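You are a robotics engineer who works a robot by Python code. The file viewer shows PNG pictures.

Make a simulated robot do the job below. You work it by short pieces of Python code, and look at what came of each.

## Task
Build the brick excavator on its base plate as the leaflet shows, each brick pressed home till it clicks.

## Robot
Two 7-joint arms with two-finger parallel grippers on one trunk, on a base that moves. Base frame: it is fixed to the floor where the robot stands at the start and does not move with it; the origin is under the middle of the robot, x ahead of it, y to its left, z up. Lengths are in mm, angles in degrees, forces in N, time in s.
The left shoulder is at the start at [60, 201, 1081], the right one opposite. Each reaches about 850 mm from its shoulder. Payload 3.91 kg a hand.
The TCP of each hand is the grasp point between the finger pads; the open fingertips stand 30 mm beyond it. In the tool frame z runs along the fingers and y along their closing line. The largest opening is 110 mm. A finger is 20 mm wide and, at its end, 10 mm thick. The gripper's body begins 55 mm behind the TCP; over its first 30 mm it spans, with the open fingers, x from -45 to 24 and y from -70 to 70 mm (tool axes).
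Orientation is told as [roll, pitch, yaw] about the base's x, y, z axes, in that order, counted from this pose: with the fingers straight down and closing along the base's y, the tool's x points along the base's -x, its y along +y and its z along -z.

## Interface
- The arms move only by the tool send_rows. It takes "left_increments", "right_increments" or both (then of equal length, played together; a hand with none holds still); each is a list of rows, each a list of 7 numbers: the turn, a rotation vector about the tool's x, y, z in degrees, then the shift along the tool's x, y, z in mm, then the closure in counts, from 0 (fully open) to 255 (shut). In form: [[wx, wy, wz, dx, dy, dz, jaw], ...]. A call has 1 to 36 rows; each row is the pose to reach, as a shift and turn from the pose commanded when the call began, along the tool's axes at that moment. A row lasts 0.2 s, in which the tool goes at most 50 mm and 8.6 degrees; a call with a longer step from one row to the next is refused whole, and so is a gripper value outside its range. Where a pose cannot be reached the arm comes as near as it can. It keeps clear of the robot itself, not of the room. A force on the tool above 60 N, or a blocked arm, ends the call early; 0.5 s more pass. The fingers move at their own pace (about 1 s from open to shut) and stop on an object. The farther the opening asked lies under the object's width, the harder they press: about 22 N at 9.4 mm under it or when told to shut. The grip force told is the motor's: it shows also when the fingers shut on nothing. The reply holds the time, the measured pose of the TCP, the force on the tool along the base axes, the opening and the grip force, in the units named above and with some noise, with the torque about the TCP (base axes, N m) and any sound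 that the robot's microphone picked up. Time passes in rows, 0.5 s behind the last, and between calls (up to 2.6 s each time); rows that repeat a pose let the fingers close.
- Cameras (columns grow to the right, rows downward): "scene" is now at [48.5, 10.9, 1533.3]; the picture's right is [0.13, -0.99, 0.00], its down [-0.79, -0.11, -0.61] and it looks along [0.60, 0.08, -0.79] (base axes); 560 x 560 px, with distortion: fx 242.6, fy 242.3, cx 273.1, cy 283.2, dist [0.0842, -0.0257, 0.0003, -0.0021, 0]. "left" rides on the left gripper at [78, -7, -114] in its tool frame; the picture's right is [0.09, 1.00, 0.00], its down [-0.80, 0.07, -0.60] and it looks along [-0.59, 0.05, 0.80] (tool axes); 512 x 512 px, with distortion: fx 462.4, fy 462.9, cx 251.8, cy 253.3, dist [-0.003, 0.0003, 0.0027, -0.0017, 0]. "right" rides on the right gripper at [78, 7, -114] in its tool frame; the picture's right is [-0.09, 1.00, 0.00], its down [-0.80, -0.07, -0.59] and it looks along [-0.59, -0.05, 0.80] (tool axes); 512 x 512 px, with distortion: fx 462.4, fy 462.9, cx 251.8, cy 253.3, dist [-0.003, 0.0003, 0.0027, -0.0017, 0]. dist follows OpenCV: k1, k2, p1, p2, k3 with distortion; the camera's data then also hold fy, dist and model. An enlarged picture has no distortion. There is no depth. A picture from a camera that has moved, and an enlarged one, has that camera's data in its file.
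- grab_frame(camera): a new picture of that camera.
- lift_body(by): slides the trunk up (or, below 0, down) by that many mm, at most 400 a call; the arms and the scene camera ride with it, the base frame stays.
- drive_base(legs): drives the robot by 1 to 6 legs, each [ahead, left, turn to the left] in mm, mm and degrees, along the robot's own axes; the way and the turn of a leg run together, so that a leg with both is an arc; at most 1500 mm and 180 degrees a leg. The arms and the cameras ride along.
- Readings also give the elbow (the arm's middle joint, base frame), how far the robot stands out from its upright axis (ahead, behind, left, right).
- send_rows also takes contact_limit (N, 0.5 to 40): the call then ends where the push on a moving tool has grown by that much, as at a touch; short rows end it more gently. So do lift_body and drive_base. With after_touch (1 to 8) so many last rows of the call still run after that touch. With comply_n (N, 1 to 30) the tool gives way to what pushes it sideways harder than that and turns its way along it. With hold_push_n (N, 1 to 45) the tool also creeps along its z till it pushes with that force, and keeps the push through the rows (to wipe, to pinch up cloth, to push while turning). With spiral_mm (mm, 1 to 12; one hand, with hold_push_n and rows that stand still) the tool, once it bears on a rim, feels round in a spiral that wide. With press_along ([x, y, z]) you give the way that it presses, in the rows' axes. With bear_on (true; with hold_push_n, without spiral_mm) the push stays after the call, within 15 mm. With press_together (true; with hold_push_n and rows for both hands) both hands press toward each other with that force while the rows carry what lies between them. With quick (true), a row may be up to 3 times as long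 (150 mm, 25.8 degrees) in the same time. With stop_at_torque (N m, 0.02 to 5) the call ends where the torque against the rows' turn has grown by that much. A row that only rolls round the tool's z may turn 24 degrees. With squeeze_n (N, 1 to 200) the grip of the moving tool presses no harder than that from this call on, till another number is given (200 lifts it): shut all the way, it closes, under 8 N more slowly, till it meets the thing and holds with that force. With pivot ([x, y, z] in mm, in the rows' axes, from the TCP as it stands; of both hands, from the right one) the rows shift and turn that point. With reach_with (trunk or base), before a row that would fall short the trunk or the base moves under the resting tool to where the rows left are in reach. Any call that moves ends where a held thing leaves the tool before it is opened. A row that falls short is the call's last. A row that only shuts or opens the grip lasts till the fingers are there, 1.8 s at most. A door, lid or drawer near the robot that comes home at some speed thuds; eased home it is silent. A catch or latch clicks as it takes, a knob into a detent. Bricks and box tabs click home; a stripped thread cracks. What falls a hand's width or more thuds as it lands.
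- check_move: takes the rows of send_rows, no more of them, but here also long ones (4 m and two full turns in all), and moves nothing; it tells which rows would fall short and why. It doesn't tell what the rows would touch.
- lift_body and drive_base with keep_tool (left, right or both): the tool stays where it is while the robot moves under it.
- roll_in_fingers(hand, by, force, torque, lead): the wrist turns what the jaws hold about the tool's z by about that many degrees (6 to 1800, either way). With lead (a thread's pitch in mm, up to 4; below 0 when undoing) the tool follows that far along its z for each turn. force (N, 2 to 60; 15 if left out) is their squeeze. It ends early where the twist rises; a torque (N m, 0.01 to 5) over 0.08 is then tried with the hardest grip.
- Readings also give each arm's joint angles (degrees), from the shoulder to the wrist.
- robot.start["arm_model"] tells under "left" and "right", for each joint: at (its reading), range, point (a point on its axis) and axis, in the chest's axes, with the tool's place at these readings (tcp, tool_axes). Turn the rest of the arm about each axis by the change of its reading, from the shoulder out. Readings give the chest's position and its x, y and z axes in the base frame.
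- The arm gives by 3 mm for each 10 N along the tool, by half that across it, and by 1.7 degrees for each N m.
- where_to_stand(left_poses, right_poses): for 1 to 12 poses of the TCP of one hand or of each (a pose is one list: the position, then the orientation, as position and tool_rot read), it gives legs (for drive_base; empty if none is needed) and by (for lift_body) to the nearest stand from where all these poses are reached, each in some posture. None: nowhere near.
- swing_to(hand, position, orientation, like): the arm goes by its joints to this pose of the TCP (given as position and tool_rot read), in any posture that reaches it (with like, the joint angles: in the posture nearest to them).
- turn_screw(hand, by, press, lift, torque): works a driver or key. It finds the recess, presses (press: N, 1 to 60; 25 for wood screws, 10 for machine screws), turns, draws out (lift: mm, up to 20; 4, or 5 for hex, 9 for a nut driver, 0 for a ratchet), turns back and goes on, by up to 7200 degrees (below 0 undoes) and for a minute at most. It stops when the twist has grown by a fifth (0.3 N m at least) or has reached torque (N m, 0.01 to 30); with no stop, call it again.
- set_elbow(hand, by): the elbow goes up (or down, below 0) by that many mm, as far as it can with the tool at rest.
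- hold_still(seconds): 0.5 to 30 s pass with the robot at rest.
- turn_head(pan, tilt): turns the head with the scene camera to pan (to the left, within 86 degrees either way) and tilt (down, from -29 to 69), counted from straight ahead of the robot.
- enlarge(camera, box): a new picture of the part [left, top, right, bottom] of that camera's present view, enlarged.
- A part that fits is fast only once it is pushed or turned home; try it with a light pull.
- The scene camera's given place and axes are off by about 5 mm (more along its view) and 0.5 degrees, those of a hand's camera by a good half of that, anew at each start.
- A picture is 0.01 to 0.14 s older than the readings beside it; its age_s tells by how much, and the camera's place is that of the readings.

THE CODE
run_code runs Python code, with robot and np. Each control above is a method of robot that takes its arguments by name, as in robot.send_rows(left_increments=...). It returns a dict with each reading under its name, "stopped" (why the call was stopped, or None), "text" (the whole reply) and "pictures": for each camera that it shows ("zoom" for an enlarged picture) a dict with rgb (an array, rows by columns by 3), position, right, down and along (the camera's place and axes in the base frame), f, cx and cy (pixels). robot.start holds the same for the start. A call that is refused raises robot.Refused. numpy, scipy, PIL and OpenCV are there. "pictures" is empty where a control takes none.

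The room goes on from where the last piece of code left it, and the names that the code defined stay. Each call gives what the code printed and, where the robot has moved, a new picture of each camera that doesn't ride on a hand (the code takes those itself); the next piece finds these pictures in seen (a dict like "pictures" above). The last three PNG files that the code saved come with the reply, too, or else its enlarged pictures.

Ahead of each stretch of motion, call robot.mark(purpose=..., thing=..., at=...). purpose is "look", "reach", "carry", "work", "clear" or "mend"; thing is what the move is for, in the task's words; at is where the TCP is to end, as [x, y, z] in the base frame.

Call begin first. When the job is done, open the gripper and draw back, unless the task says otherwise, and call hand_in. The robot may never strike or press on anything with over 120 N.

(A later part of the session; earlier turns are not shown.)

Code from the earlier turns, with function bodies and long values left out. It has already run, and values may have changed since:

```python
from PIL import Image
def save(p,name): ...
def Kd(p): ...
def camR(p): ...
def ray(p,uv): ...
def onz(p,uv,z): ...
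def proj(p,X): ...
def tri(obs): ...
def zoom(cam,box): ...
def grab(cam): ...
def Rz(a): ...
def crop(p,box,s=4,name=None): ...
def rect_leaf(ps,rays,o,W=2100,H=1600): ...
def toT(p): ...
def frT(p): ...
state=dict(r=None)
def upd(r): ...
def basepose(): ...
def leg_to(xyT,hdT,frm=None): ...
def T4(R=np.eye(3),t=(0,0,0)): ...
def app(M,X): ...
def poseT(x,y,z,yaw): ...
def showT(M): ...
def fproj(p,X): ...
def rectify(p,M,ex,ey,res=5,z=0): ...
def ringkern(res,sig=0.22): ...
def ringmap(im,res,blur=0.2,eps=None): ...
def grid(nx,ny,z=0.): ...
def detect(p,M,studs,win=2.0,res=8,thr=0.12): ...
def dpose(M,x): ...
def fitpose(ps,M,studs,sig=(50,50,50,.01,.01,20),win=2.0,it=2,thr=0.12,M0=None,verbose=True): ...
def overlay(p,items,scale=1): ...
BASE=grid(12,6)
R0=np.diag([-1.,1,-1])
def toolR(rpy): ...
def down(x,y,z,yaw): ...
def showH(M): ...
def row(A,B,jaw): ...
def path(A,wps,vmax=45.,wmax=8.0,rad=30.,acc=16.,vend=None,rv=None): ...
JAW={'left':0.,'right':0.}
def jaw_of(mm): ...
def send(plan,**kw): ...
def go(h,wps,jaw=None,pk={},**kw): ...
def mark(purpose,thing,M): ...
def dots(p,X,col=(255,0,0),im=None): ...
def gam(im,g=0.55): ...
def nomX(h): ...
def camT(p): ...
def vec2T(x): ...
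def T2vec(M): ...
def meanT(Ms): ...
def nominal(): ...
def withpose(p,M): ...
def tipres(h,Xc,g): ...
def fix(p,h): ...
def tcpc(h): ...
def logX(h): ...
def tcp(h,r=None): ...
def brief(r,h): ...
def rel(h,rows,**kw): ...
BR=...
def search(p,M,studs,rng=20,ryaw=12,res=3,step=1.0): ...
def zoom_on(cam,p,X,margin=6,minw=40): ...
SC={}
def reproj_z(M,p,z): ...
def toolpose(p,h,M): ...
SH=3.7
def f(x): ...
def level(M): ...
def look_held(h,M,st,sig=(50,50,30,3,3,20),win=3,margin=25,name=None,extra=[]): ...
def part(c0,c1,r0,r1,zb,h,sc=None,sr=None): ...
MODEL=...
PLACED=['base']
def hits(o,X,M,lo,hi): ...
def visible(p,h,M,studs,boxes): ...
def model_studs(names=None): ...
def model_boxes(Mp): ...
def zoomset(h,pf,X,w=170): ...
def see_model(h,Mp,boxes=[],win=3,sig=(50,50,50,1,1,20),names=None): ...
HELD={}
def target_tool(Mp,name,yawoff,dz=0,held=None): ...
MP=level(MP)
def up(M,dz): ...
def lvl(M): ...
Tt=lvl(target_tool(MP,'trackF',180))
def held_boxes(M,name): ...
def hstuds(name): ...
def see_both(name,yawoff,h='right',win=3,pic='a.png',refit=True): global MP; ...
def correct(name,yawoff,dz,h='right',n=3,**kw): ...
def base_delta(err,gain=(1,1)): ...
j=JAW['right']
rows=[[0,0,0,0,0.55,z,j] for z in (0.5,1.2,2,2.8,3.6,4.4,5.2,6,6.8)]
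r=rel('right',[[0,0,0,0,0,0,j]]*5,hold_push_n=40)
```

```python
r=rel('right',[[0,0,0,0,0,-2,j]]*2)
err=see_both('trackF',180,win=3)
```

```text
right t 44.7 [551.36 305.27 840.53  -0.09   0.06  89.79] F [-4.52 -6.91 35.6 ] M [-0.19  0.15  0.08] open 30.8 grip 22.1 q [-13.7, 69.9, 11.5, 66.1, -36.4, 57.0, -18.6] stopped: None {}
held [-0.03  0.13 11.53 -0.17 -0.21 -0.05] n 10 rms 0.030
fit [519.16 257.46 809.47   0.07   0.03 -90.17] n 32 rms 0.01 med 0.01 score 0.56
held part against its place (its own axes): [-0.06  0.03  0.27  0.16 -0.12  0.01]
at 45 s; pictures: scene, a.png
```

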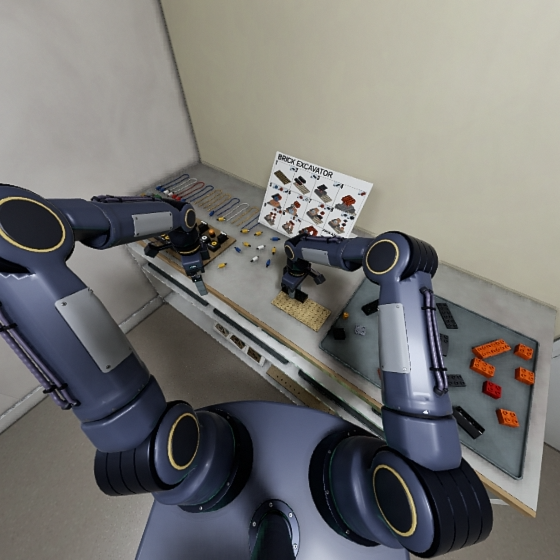

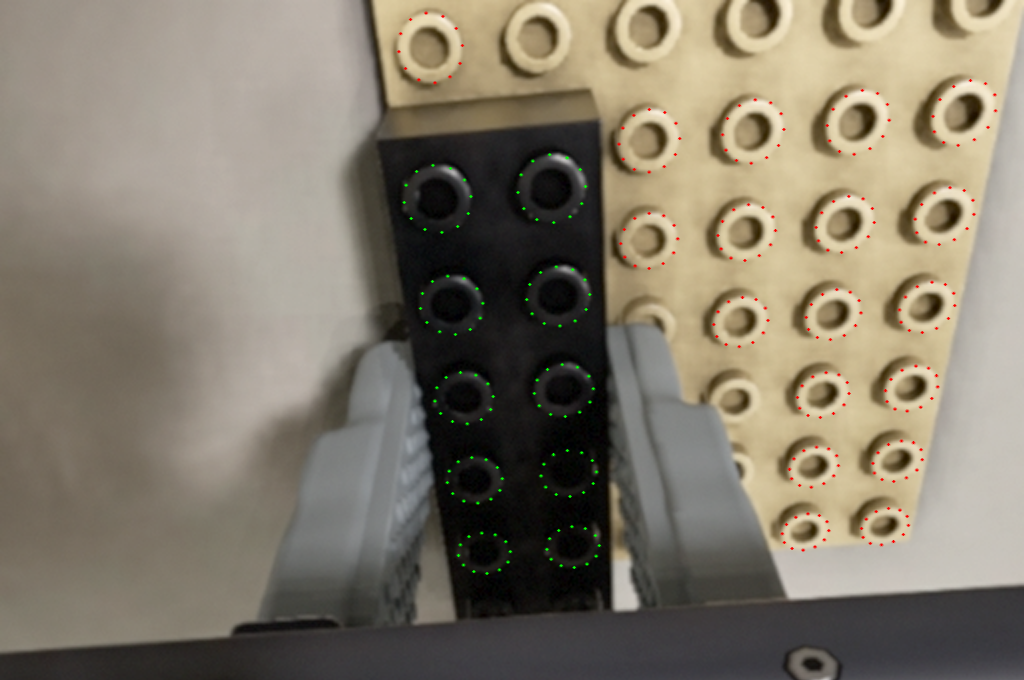

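```python
zb4=showH(tcp('right'))[2]
r=rel('right',[[0,0,0,0,0,z,j] for z in (-6,-11,-13.5,-13.5)])
err=see_both('trackF',180,win=3)
```

```text
right t 45.6 [552.42 305.91 839.29   0.01   0.08  89.78] F [-2.16 -1.07  5.7 ] M [ 0.02 -0.01  0.03] open 30.8 grip 22.4 q [-13.8, 69.4, 11.4, 66.8, -36.3, 56.7, -18.4] stopped: None {}
held [-0.02  0.13 11.5  -0.15 -0.21 -0.04] n 10 rms 0.032
fit [520.15 258.08 808.3   -0.     0.   -90.19] n 21 rms 0.01 med 0.01 score 0.56
held part against its place (its own axes): [-0.07  0.02  0.28  0.16 -0.12  0.01]
at 46 s; pictures: scene, a.png
```

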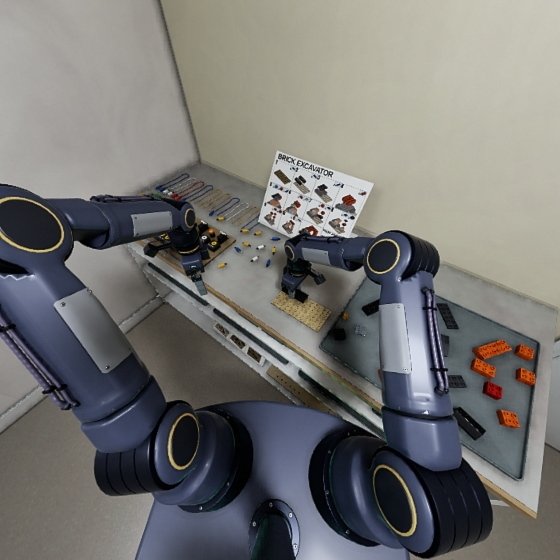

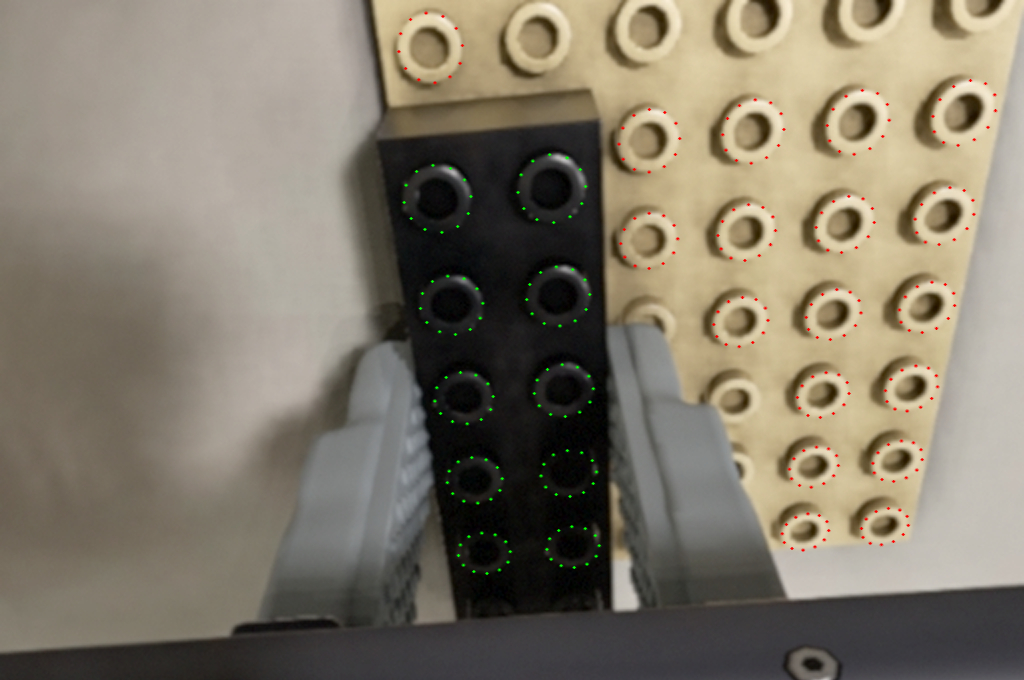

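```python
sa=zoom('scene',[265,272,345,352])
r=rel('right',[[0,0,0,0,0,z,j] for z in (-5.5,-5.5)])
err=see_both('trackF',180,win=3,pic=None)
sb=zoom('scene',[265,272,345,352]); Image.fromarray(np.hstack([sa['rgb'],sb['rgb']])).save('a.png')
Ma,_=fitpose([sa],MP,BASE[36:],sig=(50,50,50,2,2,20),win=6,it=3); Mb,_=fitpose([sb],Ma,BASE[36:],sig=(50,50,50,2,2,20),win=4,it=3)
```

```text
right t 46.2 [551.25 304.9  842.23   0.     0.13  89.75] F [ 0.18 -0.61 -0.8 ] M [ 0.05 -0.   -0.02] open 30.8 grip 22.3 q [-13.9, 69.1, 11.4, 67.1, -36.2, 56.9, -18.2] stopped: None {}
held [-0.02  0.13 11.51 -0.14 -0.21 -0.04] n 10 rms 0.031
fit [518.97 257.06 811.29   0.    -0.04 -90.22] n 33 rms 0.02 med 0.01 score 0.56
held part against its place (its own axes): [-0.05  0.03  0.26  0.14 -0.12  0.01]
fit [524.32 255.58 802.74   0.4   -0.56 -90.09] n 36 rms 0.02 med 0.01 score 0.58
fit [523.74 255.12 804.97   0.42  -0.63 -90.17] n 36 rms 0.02 med 0.01 score 0.58
at 46 s; pictures: scene, a.png
```

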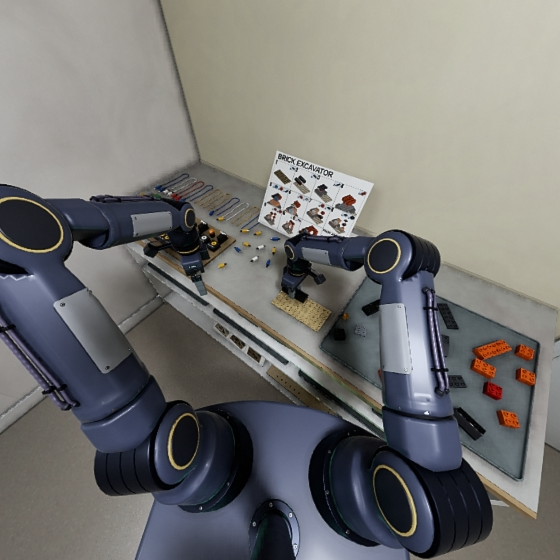

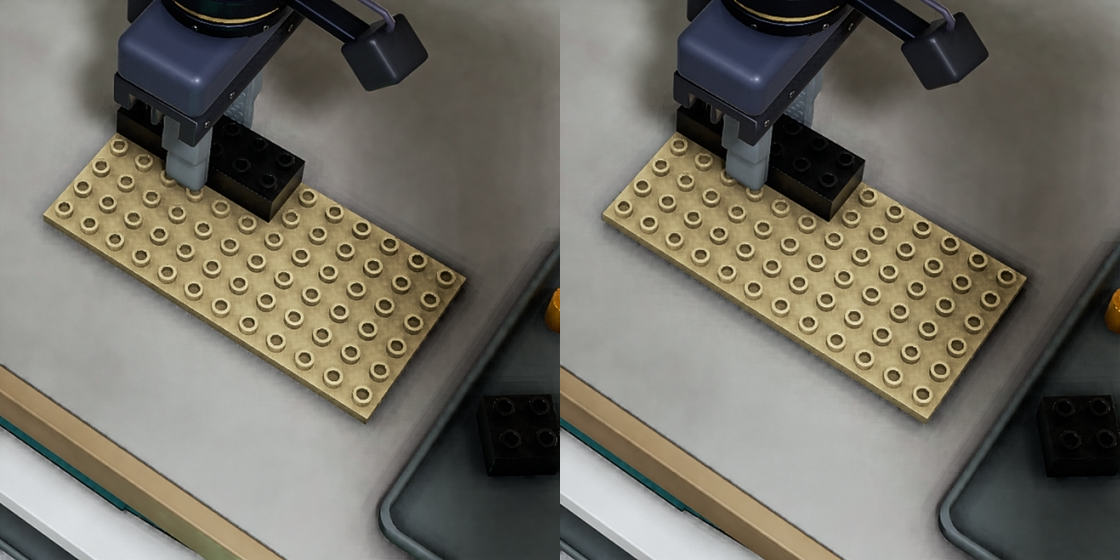

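```python
PLACED.append('trackF'); MP=level(T4(t=[0,0,-2.3])@MP)
s5=grab('scene'); tiles=[]
for k in BR:
    if k=='blackA': continue
    nx,ny,hh=BR[k][:3]; st=grid(nx,ny); M=SC[k]
    if k in('o22D','bslope','round'):
        a,b,p=BR[k][3:]; X=toT(onz(p,[a,b],801+hh+SH)); M=poseT(*X.mean(0),np.degrees(np.arctan2(*(X[1]-X[0])[[1,0]])))
        zz=zoom_on('scene',s5,app(M,st),margin=12,minw=50)
        M,sc=search(zz,M,st,rng=14,ryaw=20 if nx>1 else 0); print(k,sc,end=' ')
        M,inf=fitpose([zz],M,st,sig=(50,50,.01,.01,.01,20 if nx>1 else .01),win=1.5); SC[k]=M
        tiles.append(overlay(dict(zz,rgb=gam(zz['rgb'],.7)),[(M,st,(0,255,0))]))
Image.fromarray(np.hstack(tiles)).save('a.png')
LOOSE=[k for k in BR if k!='blackA']
def loose_box(k):
    nx,ny,hh=BR[k][:3]; lo=np.array([-nx*8,-ny*8,-hh-SH]); hi=np.array([nx*8,ny*8,0.])
    if k=='gslope': hi[0]+=32
    if k=='bslope': lo[1]-=16
    return (SC[k],lo,hi)
def boxpts(lo,hi,step=5):
    ax=[np.linspace(a,b,max(2,int((b-a)/step)+1)) for a,b in zip(lo,hi)]
    G=np.stack(np.meshgrid(*ax,indexing='ij'),-1); m=np.ones(G.shape[:3],bool); m[1:-1,1:-1,1:-1]=False
    return G[m]
def toolpts(op,held=None):
    w=op/2; Q=[boxpts([-10,w,6],[10,w+10,30]),boxpts([-10,-w-10,6],[10,-w,30]),boxpts([-11,w,-55],[11,w+16,6],10),boxpts([-11,-w-16,-55],[11,-w,6],10),
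      boxpts([-45,-70,-85],[24,70,-55],12),boxpts([55,-30,-150],[110,30,-95],15)]
    if held is not None: Q.append(app(held[0],boxpts(held[1],held[2])))
    return np.vstack(Q)
def obstacles(skip=()):
    O={k:(MP,MODEL[k]['lo'],MODEL[k]['hi']+[0,0,SH]) for k in PLACED}
    O.update({k:loose_box(k) for k in LOOSE}); Tt_=poseT(0,0,0,0)
    O.update(rimL=(Tt_,[435,126,795],[848,136,810]),rimR=(Tt_,[435,-396,795],[848,-386,810]),rimN=(Tt_,[432,-396,795],[442,136,810]),rimF=(Tt_,[840,-396,795],[850,136,810]))
    return {k:v for k,v in O.items() if k not in skip}
def clearance(poses,op,held=None,skip=(),start=None,sub=4):
    Ps=([start] if start is not None else [])+list(poses); D=[]
    for a,b in zip(Ps[:-1],Ps[1:]):
        v=T2vec(np.linalg.inv(a)@b); D+=[a@vec2T(v*t) for t in np.arange(1,sub+1)/sub]
    D=D or Ps; Q=toolpts(op,held); X=np.stack([app(M,Q) for M in D]); out={}
    for k,(M,lo,hi) in obstacles(skip).items():
        Y=app(np.linalg.inv(M),X.reshape(-1,3)); d=np.maximum(np.array(lo)-Y,Y-np.array(hi))
        sd=np.linalg.norm(np.maximum(d,0),axis=1)+np.minimum(d.max(1),0); i=sd.argmin()
        out[k]=(round(float(sd[i]),1),int(i//len(Q)//sub))
    return sorted(out.items(),key=lambda kv:kv[1][0])[:4]
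def grasp_pose(M,yawoff,zs,dx=0,dy=0):
    "tool pose with the part's stud tops zs below the TCP"
    x=showT(M@T4(t=[dx,dy,0])); return down(x[0],x[1],x[2]+zs,x[5]+yawoff)
for k in LOOSE:
    nx,ny,hh=BR[k][:3]; zs=12.0 if hh>10 else 21
    print(k,showT(SC[k])[[0,1,2,5]],'across',clearance([grasp_pose(SC[k],0,zs)],ny*16+14,skip=[k])[:2],'along',clearance([grasp_pose(SC[k],90,zs)],min(110,nx*16+14),skip=[k])[:2])
```

```text
o22D 0.49421352 fit [ 554.27 -341.76  823.9     0.     -0.    -66.64] n 4 rms 0.10 med 0.10 score 0.56
bslope 0.4225515 fit [ 490.21 -267.22  823.9     0.     -0.   -107.84] n 4 rms 0.07 med 0.05 score 0.47
round 0.5350334 fit [ 577.7   111.61  823.9     0.      0.   -104.39] n 1 rms 0.00 med 0.00 score 0.58
blackB [677.33  47.33 824.7  153.09] across [('o24A', (40.8, 0)), ('rimL', (44.1, 0))] along [('o24B', (30.6, 0)), ('o23A', (33.8, 0))]
dplateA [ 560.92 -200.91  811.9   -51.26] across [('bslope', (26.9, 0)), ('gslope', (37.1, 0))] along [('red', (21.8, 0)), ('white', (24.4, 0))]
dplateB [ 786.43 -150.97  811.9  -145.41] across [('rimF', (26.6, 0)), ('o24B', (57.8, 0))] along [('rimF', (-4.4, 0)), ('gslope', (26.3, 0))]
o24A [607.29 -38.22 824.7  179.9 ] across [('gray', (45.4, 0)), ('white', (48.5, 0))] along [('blue', (6.4, 0)), ('white', (44.0, 0))]
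o24B [ 747.4   -40.05  824.7  -177.15] across [('blackB', (25.9, 0)), ('o23A', (34.6, 0))] along [('o23A', (39.0, 0)), ('rimF', (42.5, 0))]
o23A [ 803.41   40.25  824.7  -114.73] across [('rimF', (2.4, 0)), ('blackB', (37.1, 0))] along [('rimF', (10.4, 0)), ('o24B', (21.5, 0))]
o23B [ 657.65 -269.55  824.7   -89.33] across [('o26', (-3.6, 0)), ('red', (4.1, 0))] along [('red', (23.6, 0)), ('o26', (29.8, 0))]
o26 [ 733.81 -279.53  824.7   -35.3 ] across [('o22C', (29.1, 0)), ('o23B', (31.2, 0))] along [('o23B', (1.6, 0)), ('o22B', (9.7, 0))]
o22A [ 471.7   -64.45  824.7  -142.18] across [('rimN', (1.6, 0)), ('white', (22.1, 0))] along [('rimN', (-2.5, 0)), ('blue', (9.0, 0))]
o22B [ 782.76 -353.14  824.7   -91.75] across [('rimR', (21.9, 0)), ('o26', (22.3, 0))] along [('rimR', (-0.4, 0)), ('o26', (7.1, 0))]
o22C [ 702.6  -363.47  824.7   -84.38] across [('rimR', (9.4, 0)), ('o22B', (24.6, 0))] along [('rimR', (-3.3, 0)), ('o26', (34.4, 0))]
o22D [ 554.27 -341.76  823.9   -66.64] across [('red', (8.5, 0)), ('rimR', (22.0, 0))] along [('rimR', (10.0, 0)), ('red', (37.5, 0))]
blue [531.73 -52.28 824.7  -99.56] across [('o24A', (6.8, 0)), ('o22A', (7.4, 0))] along [('white', (-0.7, 0)), ('o22A', (24.4, 0))]
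white [ 533.76 -103.33  811.9  -107.84] across [('o22A', (14.5, 0)), ('blue', (19.9, 0))] along [('blue', (-0.1, 0)), ('dplateA', (18.7, 0))]
gray [562.86  50.47 811.9  -72.86] across [('blackB', (24.2, 0)), ('round', (32.5, 0))] along [('round', (16.3, 0)), ('black22', (17.5, 0))]
black22 [ 505.25   98.45  824.7  -141.75] across [('rimL', (-3.3, 0)), ('gray', (19.7, 0))] along [('rimL', (-0.7, 0)), ('round', (27.4, 0))]
red [ 607.32 -300.13  824.7   -85.78] across [('o23B', (2.1, 0)), ('o22D', (11.6, 0))] along [('dplateA', (25.6, 0)), ('o23B', (25.8, 0))]
gslope [ 679.08 -158.36  824.7  -165.12] across [('dplateB', (45.1, 0)), ('o26', (45.6, 0))] along [('dplateB', (24.9, 0)), ('dplateA', (65.4, 0))]
bslope [ 490.21 -267.22  823.9  -107.84] across [('rimN', (21.4, 0)), ('o22D', (49.5, 0))] along [('rimN', (23.7, 0)), ('dplateA', (33.9, 0))]
round [ 577.7   111.61  823.9  -104.39] across [('rimL', (-1.5, 0)), ('black22', (22.1, 0))] along [('rimL', (-4.1, 0)), ('gray', (15.9, 0))]
at 46 s; pictures: a.png
```

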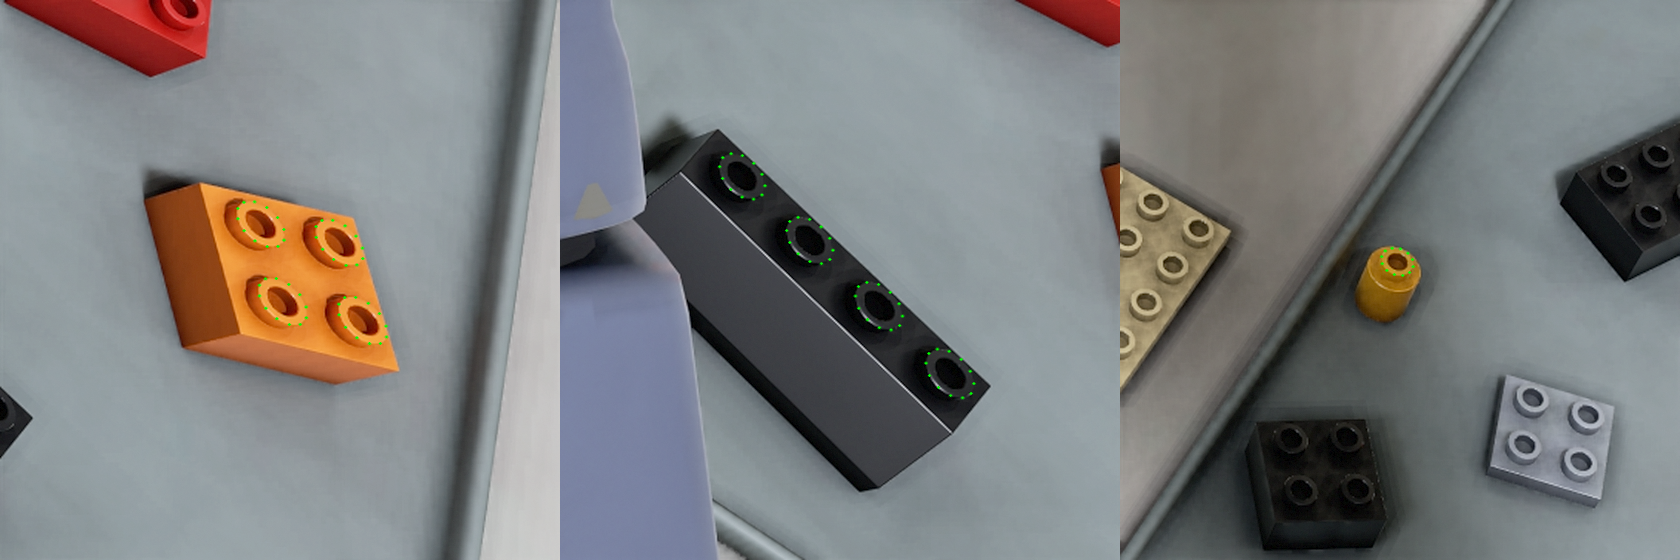

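```python
def leave_and_reach(k,yawoff,zs,op_rel,op_pick,thing,lower=2.6,lift=32,hover=42,dx=0,dy=0,travel=None,dry=False):
    h='right'; A=tcp(h); j0=JAW[h]; A1=A@T4(t=[0,0,lower]); G=grasp_pose(SC[k],yawoff,zs,dx,dy)
    zt_=max(A1[2,3]+lift,G[2,3]+hover+8) if travel is None else travel
    W1=up(lvl(A1),zt_-A1[2,3]); W2=up(G,max(zt_-G[2,3]-(0 if travel is None else 15),hover+8))
    ps=path(A1,[W1,W2,up(G,hover)],vmax=46,acc=14,rad=30)
    js=[jaw_of(op_rel) if M[2,3]<A1[2,3]+18 and i<4 else jaw_of(op_pick) for i,M in enumerate(ps)]
    print('rows',len(ps),'clear',clearance(ps,op_rel,start=A1)[:3],clearance(ps[2:],op_pick)[:3])
    if dry: 
        print(robot.check_move(right_increments=[row(A,B,0) for B in ps+[G]])['text']); return
    robot.mark(purpose='clear',thing=HELD['thing'],at=[float(v) for v in A1[:3,3]])
    send({h:([A1,A1],[j0,jaw_of(op_rel)])})
    mark('reach',thing,G); HELD.update(thing=thing,k=k,yawoff=yawoff,zs=zs,dx=dx,dy=dy,op=op_pick)
    return send({h:(ps,js)})
def see_loose(k=None,rng=6,pic='a.png'):
    k=k or HELD['k']; h='right'; nx,ny=BR[k][:2]; S=grid(nx,ny); p=grab(h); pf=fix(p,h); M=SC[k]
    zz=fix(zoom_on(h,pf,app(M,S),margin=40,minw=120),h)
    Sv=S[visible(pf,h,M,S,[])]
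    M,sc=search(zz,M,Sv,rng=rng,ryaw=4 if nx>1 else 0)
    M,inf=fitpose([zz],M,Sv,sig=(20,20,3 if len(Sv)>2 else .01,.05,.05,10 if nx>1 else .01),win=1.5,it=3); print('moved by',showT(M)-showT(SC[k]),'score %.2f'%sc); SC[k]=M
    if pic: Image.fromarray(np.hstack([gam(p['rgb'],.7),overlay(dict(zz,rgb=gam(zz['rgb'],.6)),[(M,S,(0,255,0))])])).save(pic)
    G=grasp_pose(M,HELD['yawoff'],HELD['zs'],HELD['dx'],HELD['dy']); print('grasp clearance',clearance([G],HELD['op'],skip=[k])[:3])
HELD['thing']='black 2x6 brick'
r=leave_and_reach('blackB',0,13.7,44,47,'black 2x6 brick')
see_loose()
```

```text
rows 12 clear [('base', (3.0, 0)), ('trackF', (5.7, 1)), ('blackB', (26.4, 11))] [('blackB', (26.8, 8)), ('trackF', (30.2, 0)), ('round', (37.6, 4))]
right t 47.0 [552.35 304.93 839.8    0.06   0.22  89.64] F [-1.45 -0.38 -1.2 ] M [-0.01  0.04 -0.01] open 44.0 grip 0.0 q [-13.8, 69.4, 11.3, 67.0, -36.3, 56.7, -18.3] stopped: None {}
right t 49.9 [677.37  47.35 881.62  -0.17   0.22 152.87] F [-0.15  0.17 -1.2 ] M [ 0.01 -0.   -0.02] open 46.7 grip 0.0 q [23.3, 49.0, 23.6, 82.4, -46.1, 57.5, -103.7] stopped: None {}
fit [675.03  49.52 826.13  -0.     0.   152.77] n 12 rms 0.03 med 0.02 score 0.46
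moved by [-2.3   2.19  1.43 -0.    0.   -0.32] score 0.39
grasp clearance [('o24A', (41.7, 0)), ('rimL', (42.1, 0)), ('o24B', (60.0, 0))]
at 50 s; pictures: scene, a.png
```

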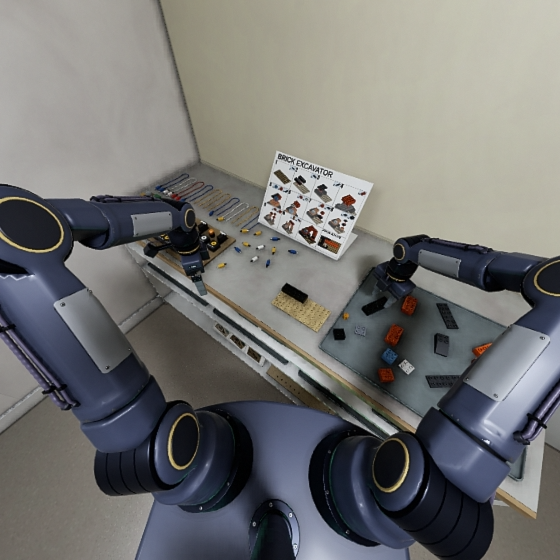

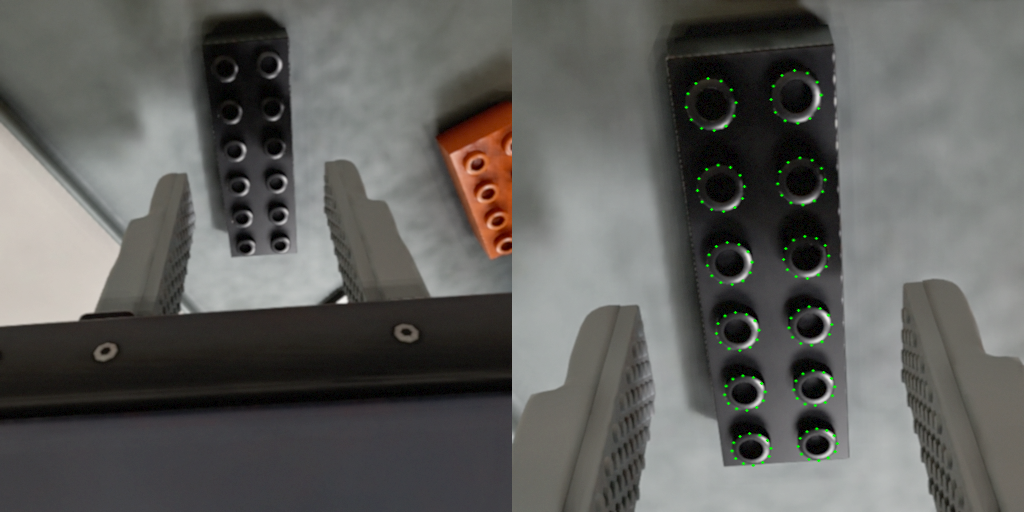

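```python
def grip(pic='b.png'):
    h='right'; k=HELD['k']; G=grasp_pose(SC[k],HELD['yawoff'],HELD['zs'],HELD['dx'],HELD['dy']); A=tcp(h)
    ps=path(A,[up(G,(A[2,3]-G[2,3])*0.55),G],vmax=16,acc=8,rad=10)
    mark('reach',HELD['thing'],G)
    r=send({h:(ps+[G],[JAW[h]]*len(ps)+[255])})
    return held_fit(pic)
def held_fit(pic='b.png'):
    h='right'; k=HELD['k']; nx,ny=BR[k][:2]; S=grid(nx,ny); T=tcp(h); G=grasp_pose(SC[k],HELD['yawoff'],HELD['zs'],HELD['dx'],HELD['dy'])
    M=T@np.linalg.inv(G)@level(SC[k]); p=grab(h); pf=fix(p,h); Sv=S[visible(pf,h,M,S,[])]
    zz=fix(zoom_on(h,pf,app(M,Sv),margin=35,minw=110),h)
    M,inf=fitpose([zz],M,Sv,sig=(5,5,3,.15,.15,1 if nx>1 else .01),win=3,it=3,verbose=False)
    HELD['B']=np.linalg.inv(T)@M   # part's own frame in the tool
    print('in hand',T2vec(HELD['B']@T4(Rz(HELD['yawoff']))@T4(R0)),'n',inf['n'],'rms %.3f'%inf['rms'])
    if pic: Image.fromarray(np.hstack([gam(p['rgb'],.7),overlay(dict(zz,rgb=gam(zz['rgb'],.6)),[(M,Sv,(0,255,0))])])).save(pic)
    LOOSE.remove(k) if k in LOOSE else None
SREF={}
def scene_plate(pic=None):
    s=grab('scene'); M=SREF.get('off',np.eye(4))@MP; S=model_studs(); S=S[visible(s,None,M,S,model_boxes(M))]
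    zz=zoom_on('scene',s,app(M,S),margin=8,minw=70)
    M,inf=fitpose([zz],M,S,sig=(30,30,30,1,1,5),win=6,it=3,thr=0.33,verbose=False)
    d=showT(M)-showT(SREF.get('off',np.eye(4))@MP); print('scene: plate against belief',d,'n',inf['n'],'med %.2f'%inf.get('med',9))
    if 'off' not in SREF: SREF['off']=M@np.linalg.inv(MP)
    if pic: Image.fromarray(overlay(zz,[(M,S,(0,255,0))])).save(pic)
    return d
def carry(name,toolyaw,dz=9,lift=42,over=30,travel=None,dry=False):
    "toolyaw: the tool's yaw against the plate's (0,90,180,270)"
    h='right'; A=lvl(tcp(h))
    # held part in the plate's axes
    a=showT(MP)[5]+toolyaw; Bw=down(0,0,0,a)@HELD['B']; n=round((showT(Bw)[5]-showT(MP)[5])/90)*90
    HELD['G']=HELD['B']@T4(Rz(-n)); HELD['name']=name
    S0=grid(*BR[HELD['k']][:2])@Rz(n).T; assert np.abs(np.sort(S0,0)-np.sort(hstuds(name),0)).max()<.01
    Tt=lvl(target_tool(level(MP),name,0)); HELD['Tt']=Tt
    zt_=max(A[2,3]+lift,Tt[2,3]+over) if travel is None else travel
    ps=path(A,[up(A,max(lift,0.6*(zt_-A[2,3]))),up(Tt,zt_-Tt[2,3]),up(Tt,dz)],vmax=46,acc=12,rad=28)
    m=MODEL[name]; hb=(HELD['G'],m['lo']-m['c'],m['hi']-m['c'])
    print('part turned',n,'target',showH(Tt),'rows',len(ps),'clear',clearance(ps[1:-1],state['r']['right_opening'],hb)[:3],'fingers at home',clearance([Tt],state['r']['right_opening'])[:3])
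    if dry: print(robot.check_move(right_increments=[row(A,B,255) for B in ps])['text']); return
    mark('carry',HELD['thing'],Tt)
    return send({h:(ps+[ps[-1]],JAW[h])})
scene_plate()
grip()
carry('trackN',180)
err=see_both('trackN',0,win=5)
```

```text
scene: plate against belief [ 4.88 -2.07 -6.43  0.37 -0.52  0.12] n 71 med 0.01
right t 52.2 [675.31  49.93 839.25   0.05  -0.04 152.94] F [ 0.39 -0.37 -0.2 ] M [-0.02 -0.01  0.  ] open 30.7 grip 21.9 q [23.2, 53.7, 21.4, 82.1, -48.2, 53.3, -102.2] stopped: None {}
in hand [ 0.1   0.07 12.21 -0.    0.03  0.1 ] n 10 rms 0.040
part turned 180 target [487.23 305.28 840.41   0.     0.    89.87] rows 13 clear [('base', (11.1, 9)), ('trackF', (17.9, 5)), ('round', (22.6, 1))] fingers at home [('base', (1.4, 0)), ('trackF', (17.7, 0)), ('black22', (133.5, 0))]
right t 55.4 [485.67 304.48 848.36   0.12  -0.2   90.2 ] F [ 0.13 -1.02 -0.6 ] M [-0.04  0.01  0.01] open 30.7 grip 21.6 q [-19.2, 64.9, 10.3, 78.8, -36.0, 51.3, -10.1] stopped: None {}
held [   0.18    0.12   12.17    0.22   -0.06 -179.86] n 12 rms 0.037
fit [518.87 257.21 809.18  -0.02   0.   -90.24] n 19 rms 0.05 med 0.04 score 0.54
held part against its place (its own axes): [ 1.01 -1.56  7.79 -0.14  0.33  0.3 ]
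at 55 s; pictures: scene, b.png, a.png
```

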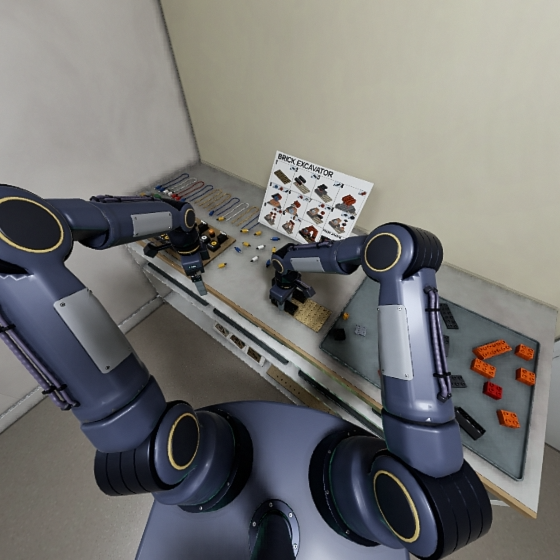

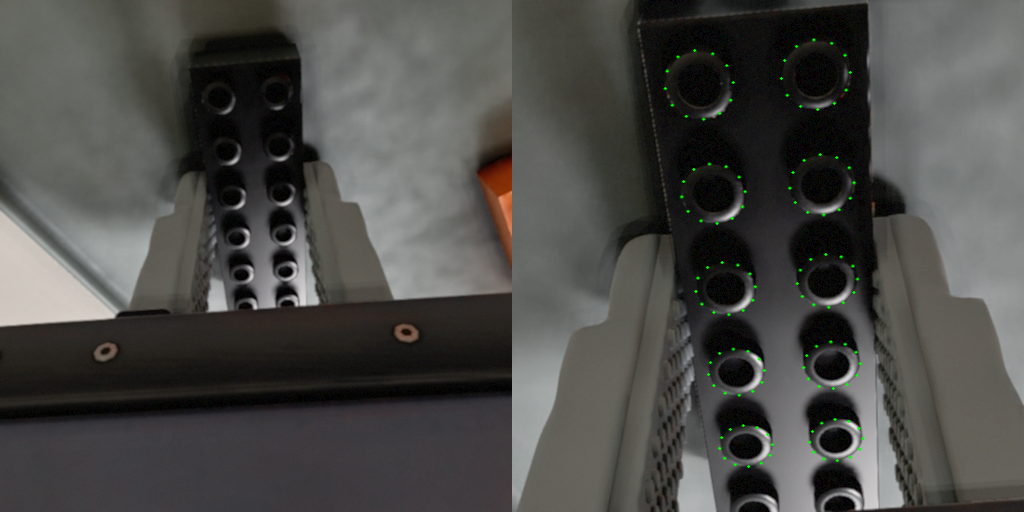

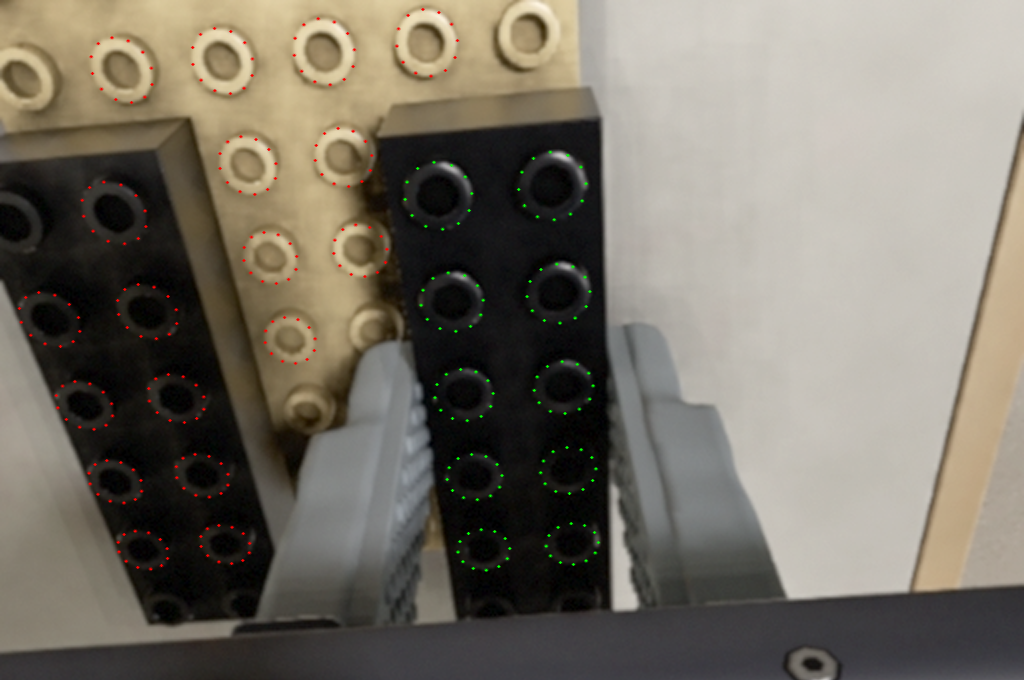

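```python
def set_on(gain=0.8,limit=5,h='right',ztop=5.0):
    name=HELD['name']; A=tcp(h); B0=target_tool(MP,name,0,0); v=T2vec(np.linalg.inv(A)@B0); dz=v[2]
    def rw(z,g=gain): return [v[3]*.5,v[4]*.5,v[5]*gain,v[0]*g,v[1]*g,dz-z,JAW[h]]
    zs=[z for z in ([max(ztop+1,dz-2.5)] if dz>ztop+1.5 else [])]+[min(ztop,dz-0.2)]+[4.0,3.0,2.0,1.0,0,-1.0,-2.0]
    zs=[z for i,z in enumerate(zs) if z<dz]
    mark('work',HELD['thing'],B0)
    return rel(h,[rw(z) for z in zs],contact_limit=limit)
def press(F,n=6,h='right'):
    mark('work',HELD['thing'],HELD['Tt'])
    return rel(h,[[0,0,0,0,0,0,JAW[h]]]*n,hold_push_n=F)
def pull(h='right',extra=2.5,k=2.24):
    F=state['r'][h+'_ft_force'][2]; d=max(F,0)/k+extra; n=max(1,int(np.ceil(d/7)))
    zs=[-d*t for t in {1:[1],2:[.62,1],3:[.4,.8,1],4:[.3,.6,.85,1]}[n]]
    return rel(h,[[0,0,0,0,0,z,JAW[h]] for z in zs])
r=set_on()
err=see_both('trackN',0)
```

```text
right t 57.6 [486.51 306.76 844.    -0.16   0.16  89.71] F [-0.22 -0.02 -1.3 ] M [ 0.06 -0.02 -0.02] open 30.7 grip 22.0 q [-19.6, 65.7, 9.8, 78.1, -36.1, 51.4, -9.5] stopped: stopped in row 9 (right hand): the force on the tool changed by as much as was asked; the commanded pose now lies on the row's line, as far along as the tool got {'stopped in row 9 (right hand)': "the force on the tool changed by as much as was asked; the commanded pose now lies on the row's line, as far along as the tool got"}
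held [   0.17    0.12   12.19    0.34   -0.11 -179.89] n 12 rms 0.034
fit [518.05 258.3  809.27  -0.05   0.04 -90.45] n 23 rms 0.05 med 0.04 score 0.54
held part against its place (its own axes): [-0.04 -0.04  3.27  0.14  0.02  0.04]
at 58 s; pictures: scene, a.png
```

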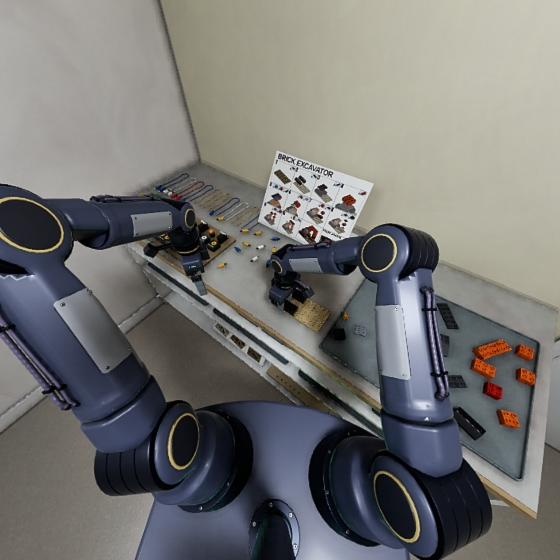

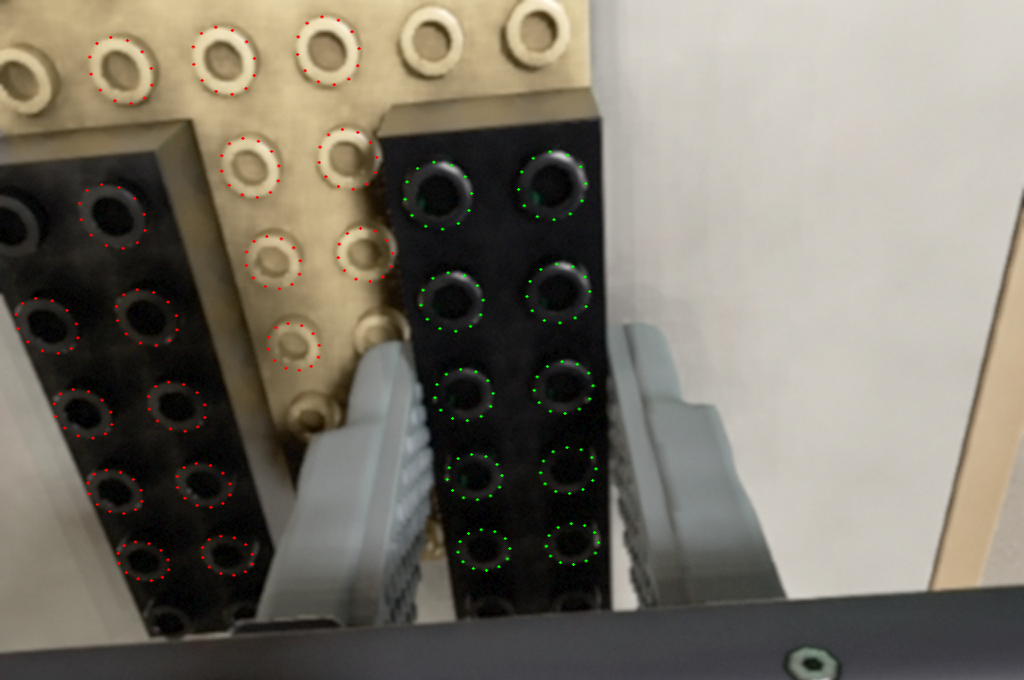

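```python
r=press(38,7)
err=see_both('trackN',0,pic=None)
if 'click' in str(r.get('heard')) and err[2]<0.7:
    r=pull(); err=see_both('trackN',0)
```

```text
right t 59.2 [488.04 306.26 840.08  -0.29   0.04  89.74] F [-1.27 -6.61 38.9 ] M [-0.18  0.11  0.02] open 30.8 grip 22.1 q [-19.6, 66.6, 9.6, 77.5, -36.2, 51.0, -9.6] stopped: None {'left_mean force': [0.09, -0.01, -0.02], 'right_mean force': [0.75, -4.6, 26.98], 'heard': 'click'}
held [   0.27    0.09   11.55    0.4    -0.17 -179.89] n 12 rms 0.029
fit [519.67 257.79 809.43  -0.11   0.09 -90.37] n 16 rms 0.05 med 0.04 score 0.54
held part against its place (its own axes): [-0.02 -0.   -0.24  0.28  0.13 -0.01]
right t 60.2 [486.02 304.37 844.38  -0.14   0.25  89.77] F [-0.15  0.71 -2.7 ] M [ 0.01 -0.02 -0.01] open 30.8 grip 21.9 q [-19.7, 65.6, 9.7, 78.4, -35.9, 51.1, -9.6] stopped: None {}
held [   0.22    0.1    11.6     0.53   -0.18 -179.9 ] n 12 rms 0.036
fit [517.65 255.84 813.71  -0.12  -0.08 -90.35] n 18 rms 0.05 med 0.04 score 0.54
held part against its place (its own axes): [-0.04 -0.04 -0.13  0.14  0.17  0.03]
at 60 s; pictures: scene, a.png
```

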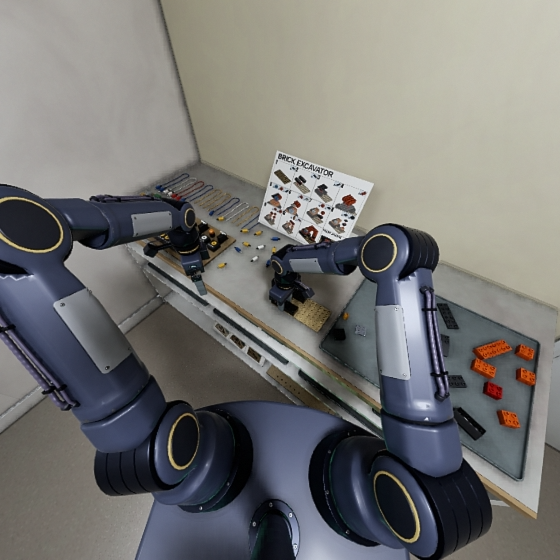

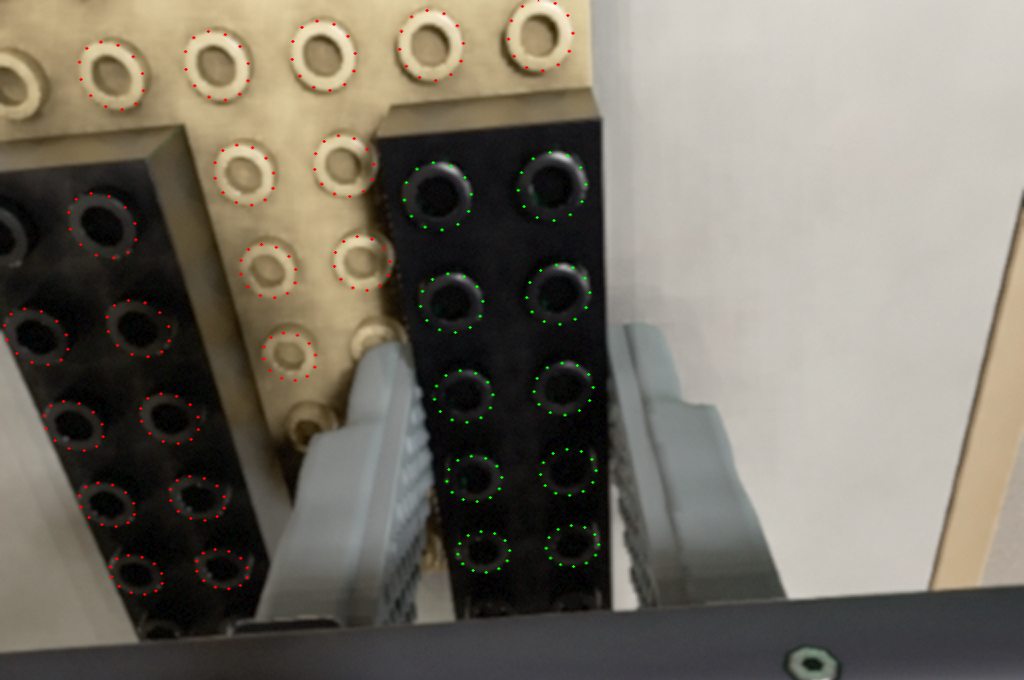

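```python
ZP=809.2
def done(name):
    "book the part; returns how far the model was lifted by the pull"
    global MP
    PLACED.append(name); z=app(MP,MODEL[name]['c'])[2]-(ZP+MODEL[name]['c'][2]); x=showT(MP); MP=poseT(x[0],x[1],ZP,x[5]); print('lifted',round(z,1)); return float(np.clip(0.5*z+0.5*2.8,1.5,5))
def see_both(name=None,yawoff=0,h='right',win=3,pic='a.png'):
    global MP
    name=name or HELD['name']
    T=tcp(h); MH=T@HELD['G']; p=grab(h); pf=fix(p,h); S=hstuds(name); S=S[visible(pf,h,MH,S,[])]
    zs=[fix(zoom_on(h,pf,app(MH,S),margin=26,minw=100),h)]
    g=showT(MH)[5]; n=round((g-showH(T)[5])/90)*90; M0=T4(T[:3,:3]@R0@Rz(n),MH[:3,3])
    MH,i1=fitpose(zs,MH,S,sig=(2,2,2,.2,.2,.5 if len(S)>1 else .01) if len(S)>2 else (2,2,.01,.01,.01,.01),win=1.5,verbose=False,M0=M0); HELD['G']=np.linalg.inv(T)@MH
    print('held',T2vec(HELD['G']@T4(Rz(-n))@T4(R0)),'n',i1['n'],'rms %.3f'%i1['rms'])
    MP,S2,pf,i2=see_model(h,MP,held_boxes(MH,name),win=win)
    err=T2vec(np.linalg.inv(MP@T4(Rz(yawoff),MODEL[name]['c']))@MH)
    print('>> held part against its place (col,row,up,rx,ry,rz):',err)
    if pic: Image.fromarray(overlay(dict(pf,rgb=gam(pf['rgb'],.7)),[(MH,S,(0,255,0)),(MP,S2,(255,0,0))],2)[:680]).save(pic)
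    return err
low=done('trackN')
r=leave_and_reach('dplateB',180,20.8,44,47,'dark grey 2x6 plate',lower=low,hover=34)
see_loose()
```

```text
lifted 4.5
rows 16 clear [('trackN', (3.7, 1)), ('base', (3.9, 0)), ('trackF', (13.2, 0))] [('trackF', (16.3, 0)), ('trackN', (16.3, 0)), ('o24B', (20.0, 9))]
right t 60.8 [487.28 303.85 841.03  -0.02   0.27  89.72] F [ 0.09 -0.58  0.3 ] M [-0.01 -0.04  0.02] open 44.5 grip 0.1 q [-19.6, 66.0, 9.5, 78.3, -36.0, 50.8, -9.6] stopped: None {}
right t 64.8 [ 786.86 -148.88  864.53    0.11   -0.11   34.67] F [-0.11 -0.28  0.1 ] M [-0.03 -0.04  0.01] open 46.9 grip 0.1 q [31.2, 53.0, 0.7, 56.8, -20.2, 60.9, -27.8] stopped: None {}
fit [ 781.69 -148.89  813.1     0.      0.   -145.56] n 12 rms 0.02 med 0.01 score 0.64
moved by [-4.74  2.07  1.2   0.    0.   -0.15] score 0.54
grasp clearance [('rimF', (31.1, 0)), ('o24B', (55.1, 0)), ('gslope', (62.1, 0))]
at 65 s; pictures: scene, a.png
```

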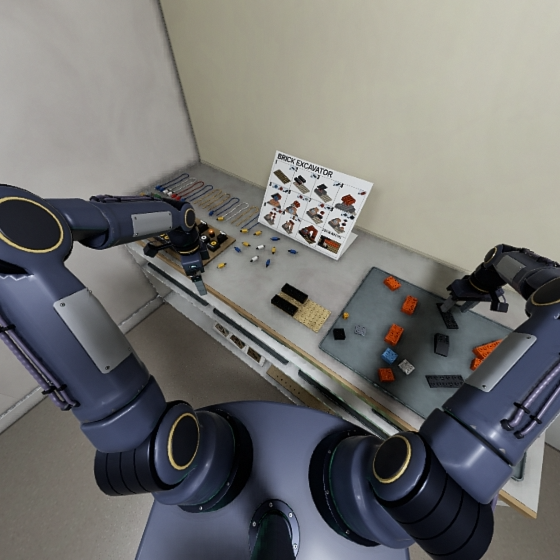

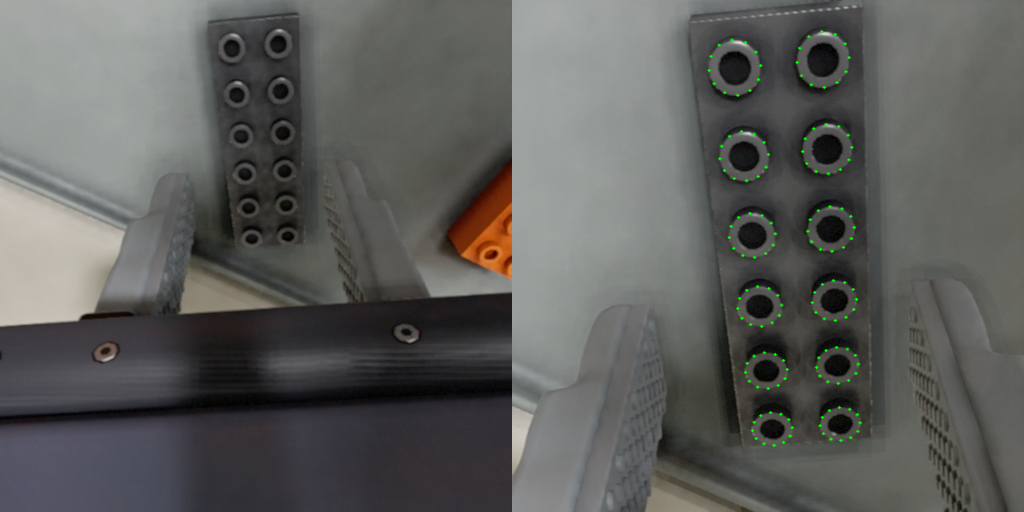

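```python
def grip_thin(pic='b.png'):
    h='right'; k=HELD['k']; G=grasp_pose(SC[k],HELD['yawoff'],HELD['zs'],HELD['dx'],HELD['dy']); A=tcp(h)
    ps=path(A,[up(G,(A[2,3]-G[2,3])*0.55),up(G,2.5)],vmax=16,acc=8,rad=10)
    mark('reach',HELD['thing'],G)
    send({h:(ps,JAW[h])})
    see_loose(rng=4,pic=None)
    G=grasp_pose(SC[k],HELD['yawoff'],HELD['zs'],HELD['dx'],HELD['dy'])
    send({h:([G,G],[JAW[h],255])})
    return held_fit(pic)
scene_plate()
grip_thin()
```

```text
scene: plate against belief [-0.13  0.37 -0.19  0.03 -0.03 -0.08] n 65 med 0.02
right t 65.9 [ 781.92 -147.96  837.82    0.11   -0.17   34.67] F [0.39 0.17 0.3 ] M [0.   0.01 0.02] open 46.9 grip 0.1 q [31.9, 54.9, 0.3, 58.5, -20.4, 57.2, -27.4] stopped: None {}
fit [ 782.52 -148.47  814.42    0.      0.01 -145.57] n 12 rms 0.03 med 0.03 score 0.62
moved by [ 0.83  0.42  1.33  0.    0.01 -0.02] score 0.52
grasp clearance [('rimF', (30.3, 0)), ('o24B', (54.8, 0)), ('gslope', (63.1, 0))]
right t 67.0 [ 782.56 -149.71  834.3     0.15   -0.01   34.12] F [ 1.13 -0.13  0.3 ] M [0.01 0.01 0.01] open 31.3 grip 22.1 q [32.0, 55.4, 0.2, 58.1, -20.3, 57.3, -27.1] stopped: None {}
in hand [-0.49  0.08 20.18  0.04 -0.05  0.01] n 10 rms 0.039
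at 67 s; pictures: scene, b.png
```

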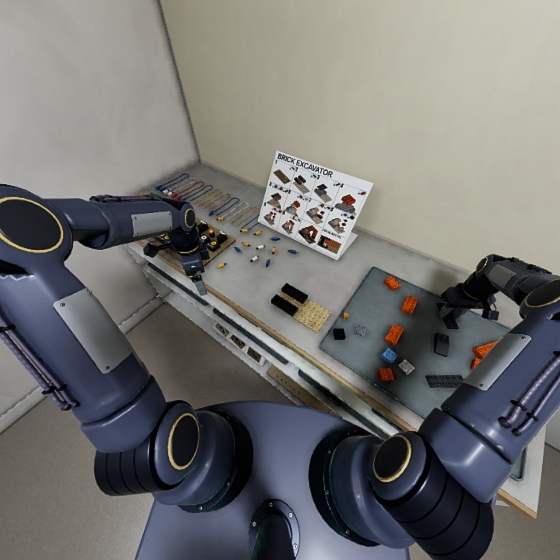

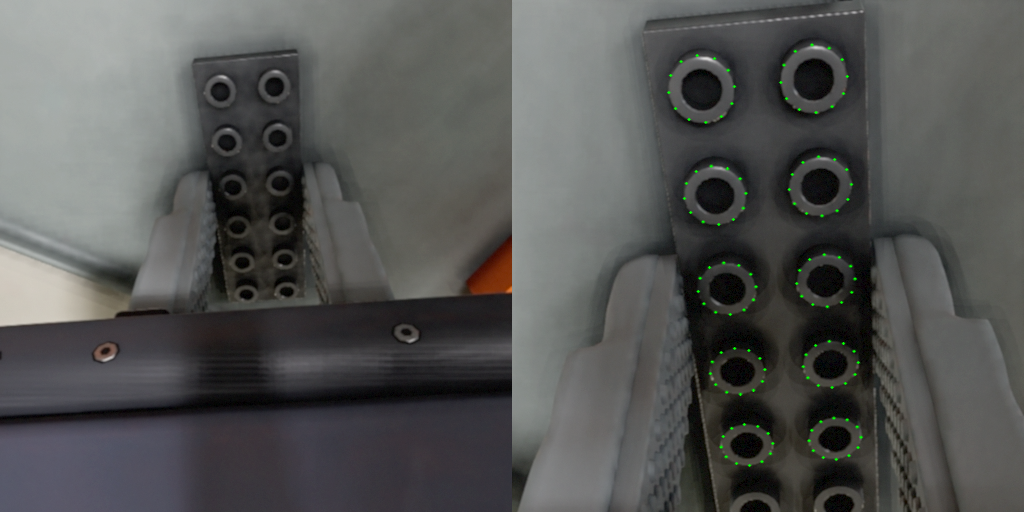

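```python
carry('deck1',90,lift=45,over=28)
err=see_both(win=5)
```

```text
part turned 270 target [517.58 319.75 854.98   0.     0.    -0.34] rows 17 clear [('trackF', (11.0, 13)), ('trackN', (11.0, 13)), ('o24B', (24.9, 2))] fingers at home [('trackN', (5.5, 0)), ('trackF', (6.5, 0)), ('base', (15.8, 0))]
right t 71.3 [516.47 318.68 862.09  -0.33  -0.11  -0.27] F [-0.34 -0.83 -0.4 ] M [ 0.02 -0.02  0.01] open 30.7 grip 22.0 q [-29.5, 66.8, -9.0, 70.1, -12.8, 52.9, 63.4] stopped: None {}
held [-0.51  0.05 20.25  0.04 -0.09 -0.03] n 10 rms 0.031
fit [518.59 255.59 809.62   0.06  -0.03 -90.42] n 34 rms 0.03 med 0.01 score 0.56
>> held part against its place (col,row,up,rx,ry,rz): [ 1.01 -1.99  6.65  0.13 -0.34  0.18]
at 71 s; pictures: scene, a.png
```

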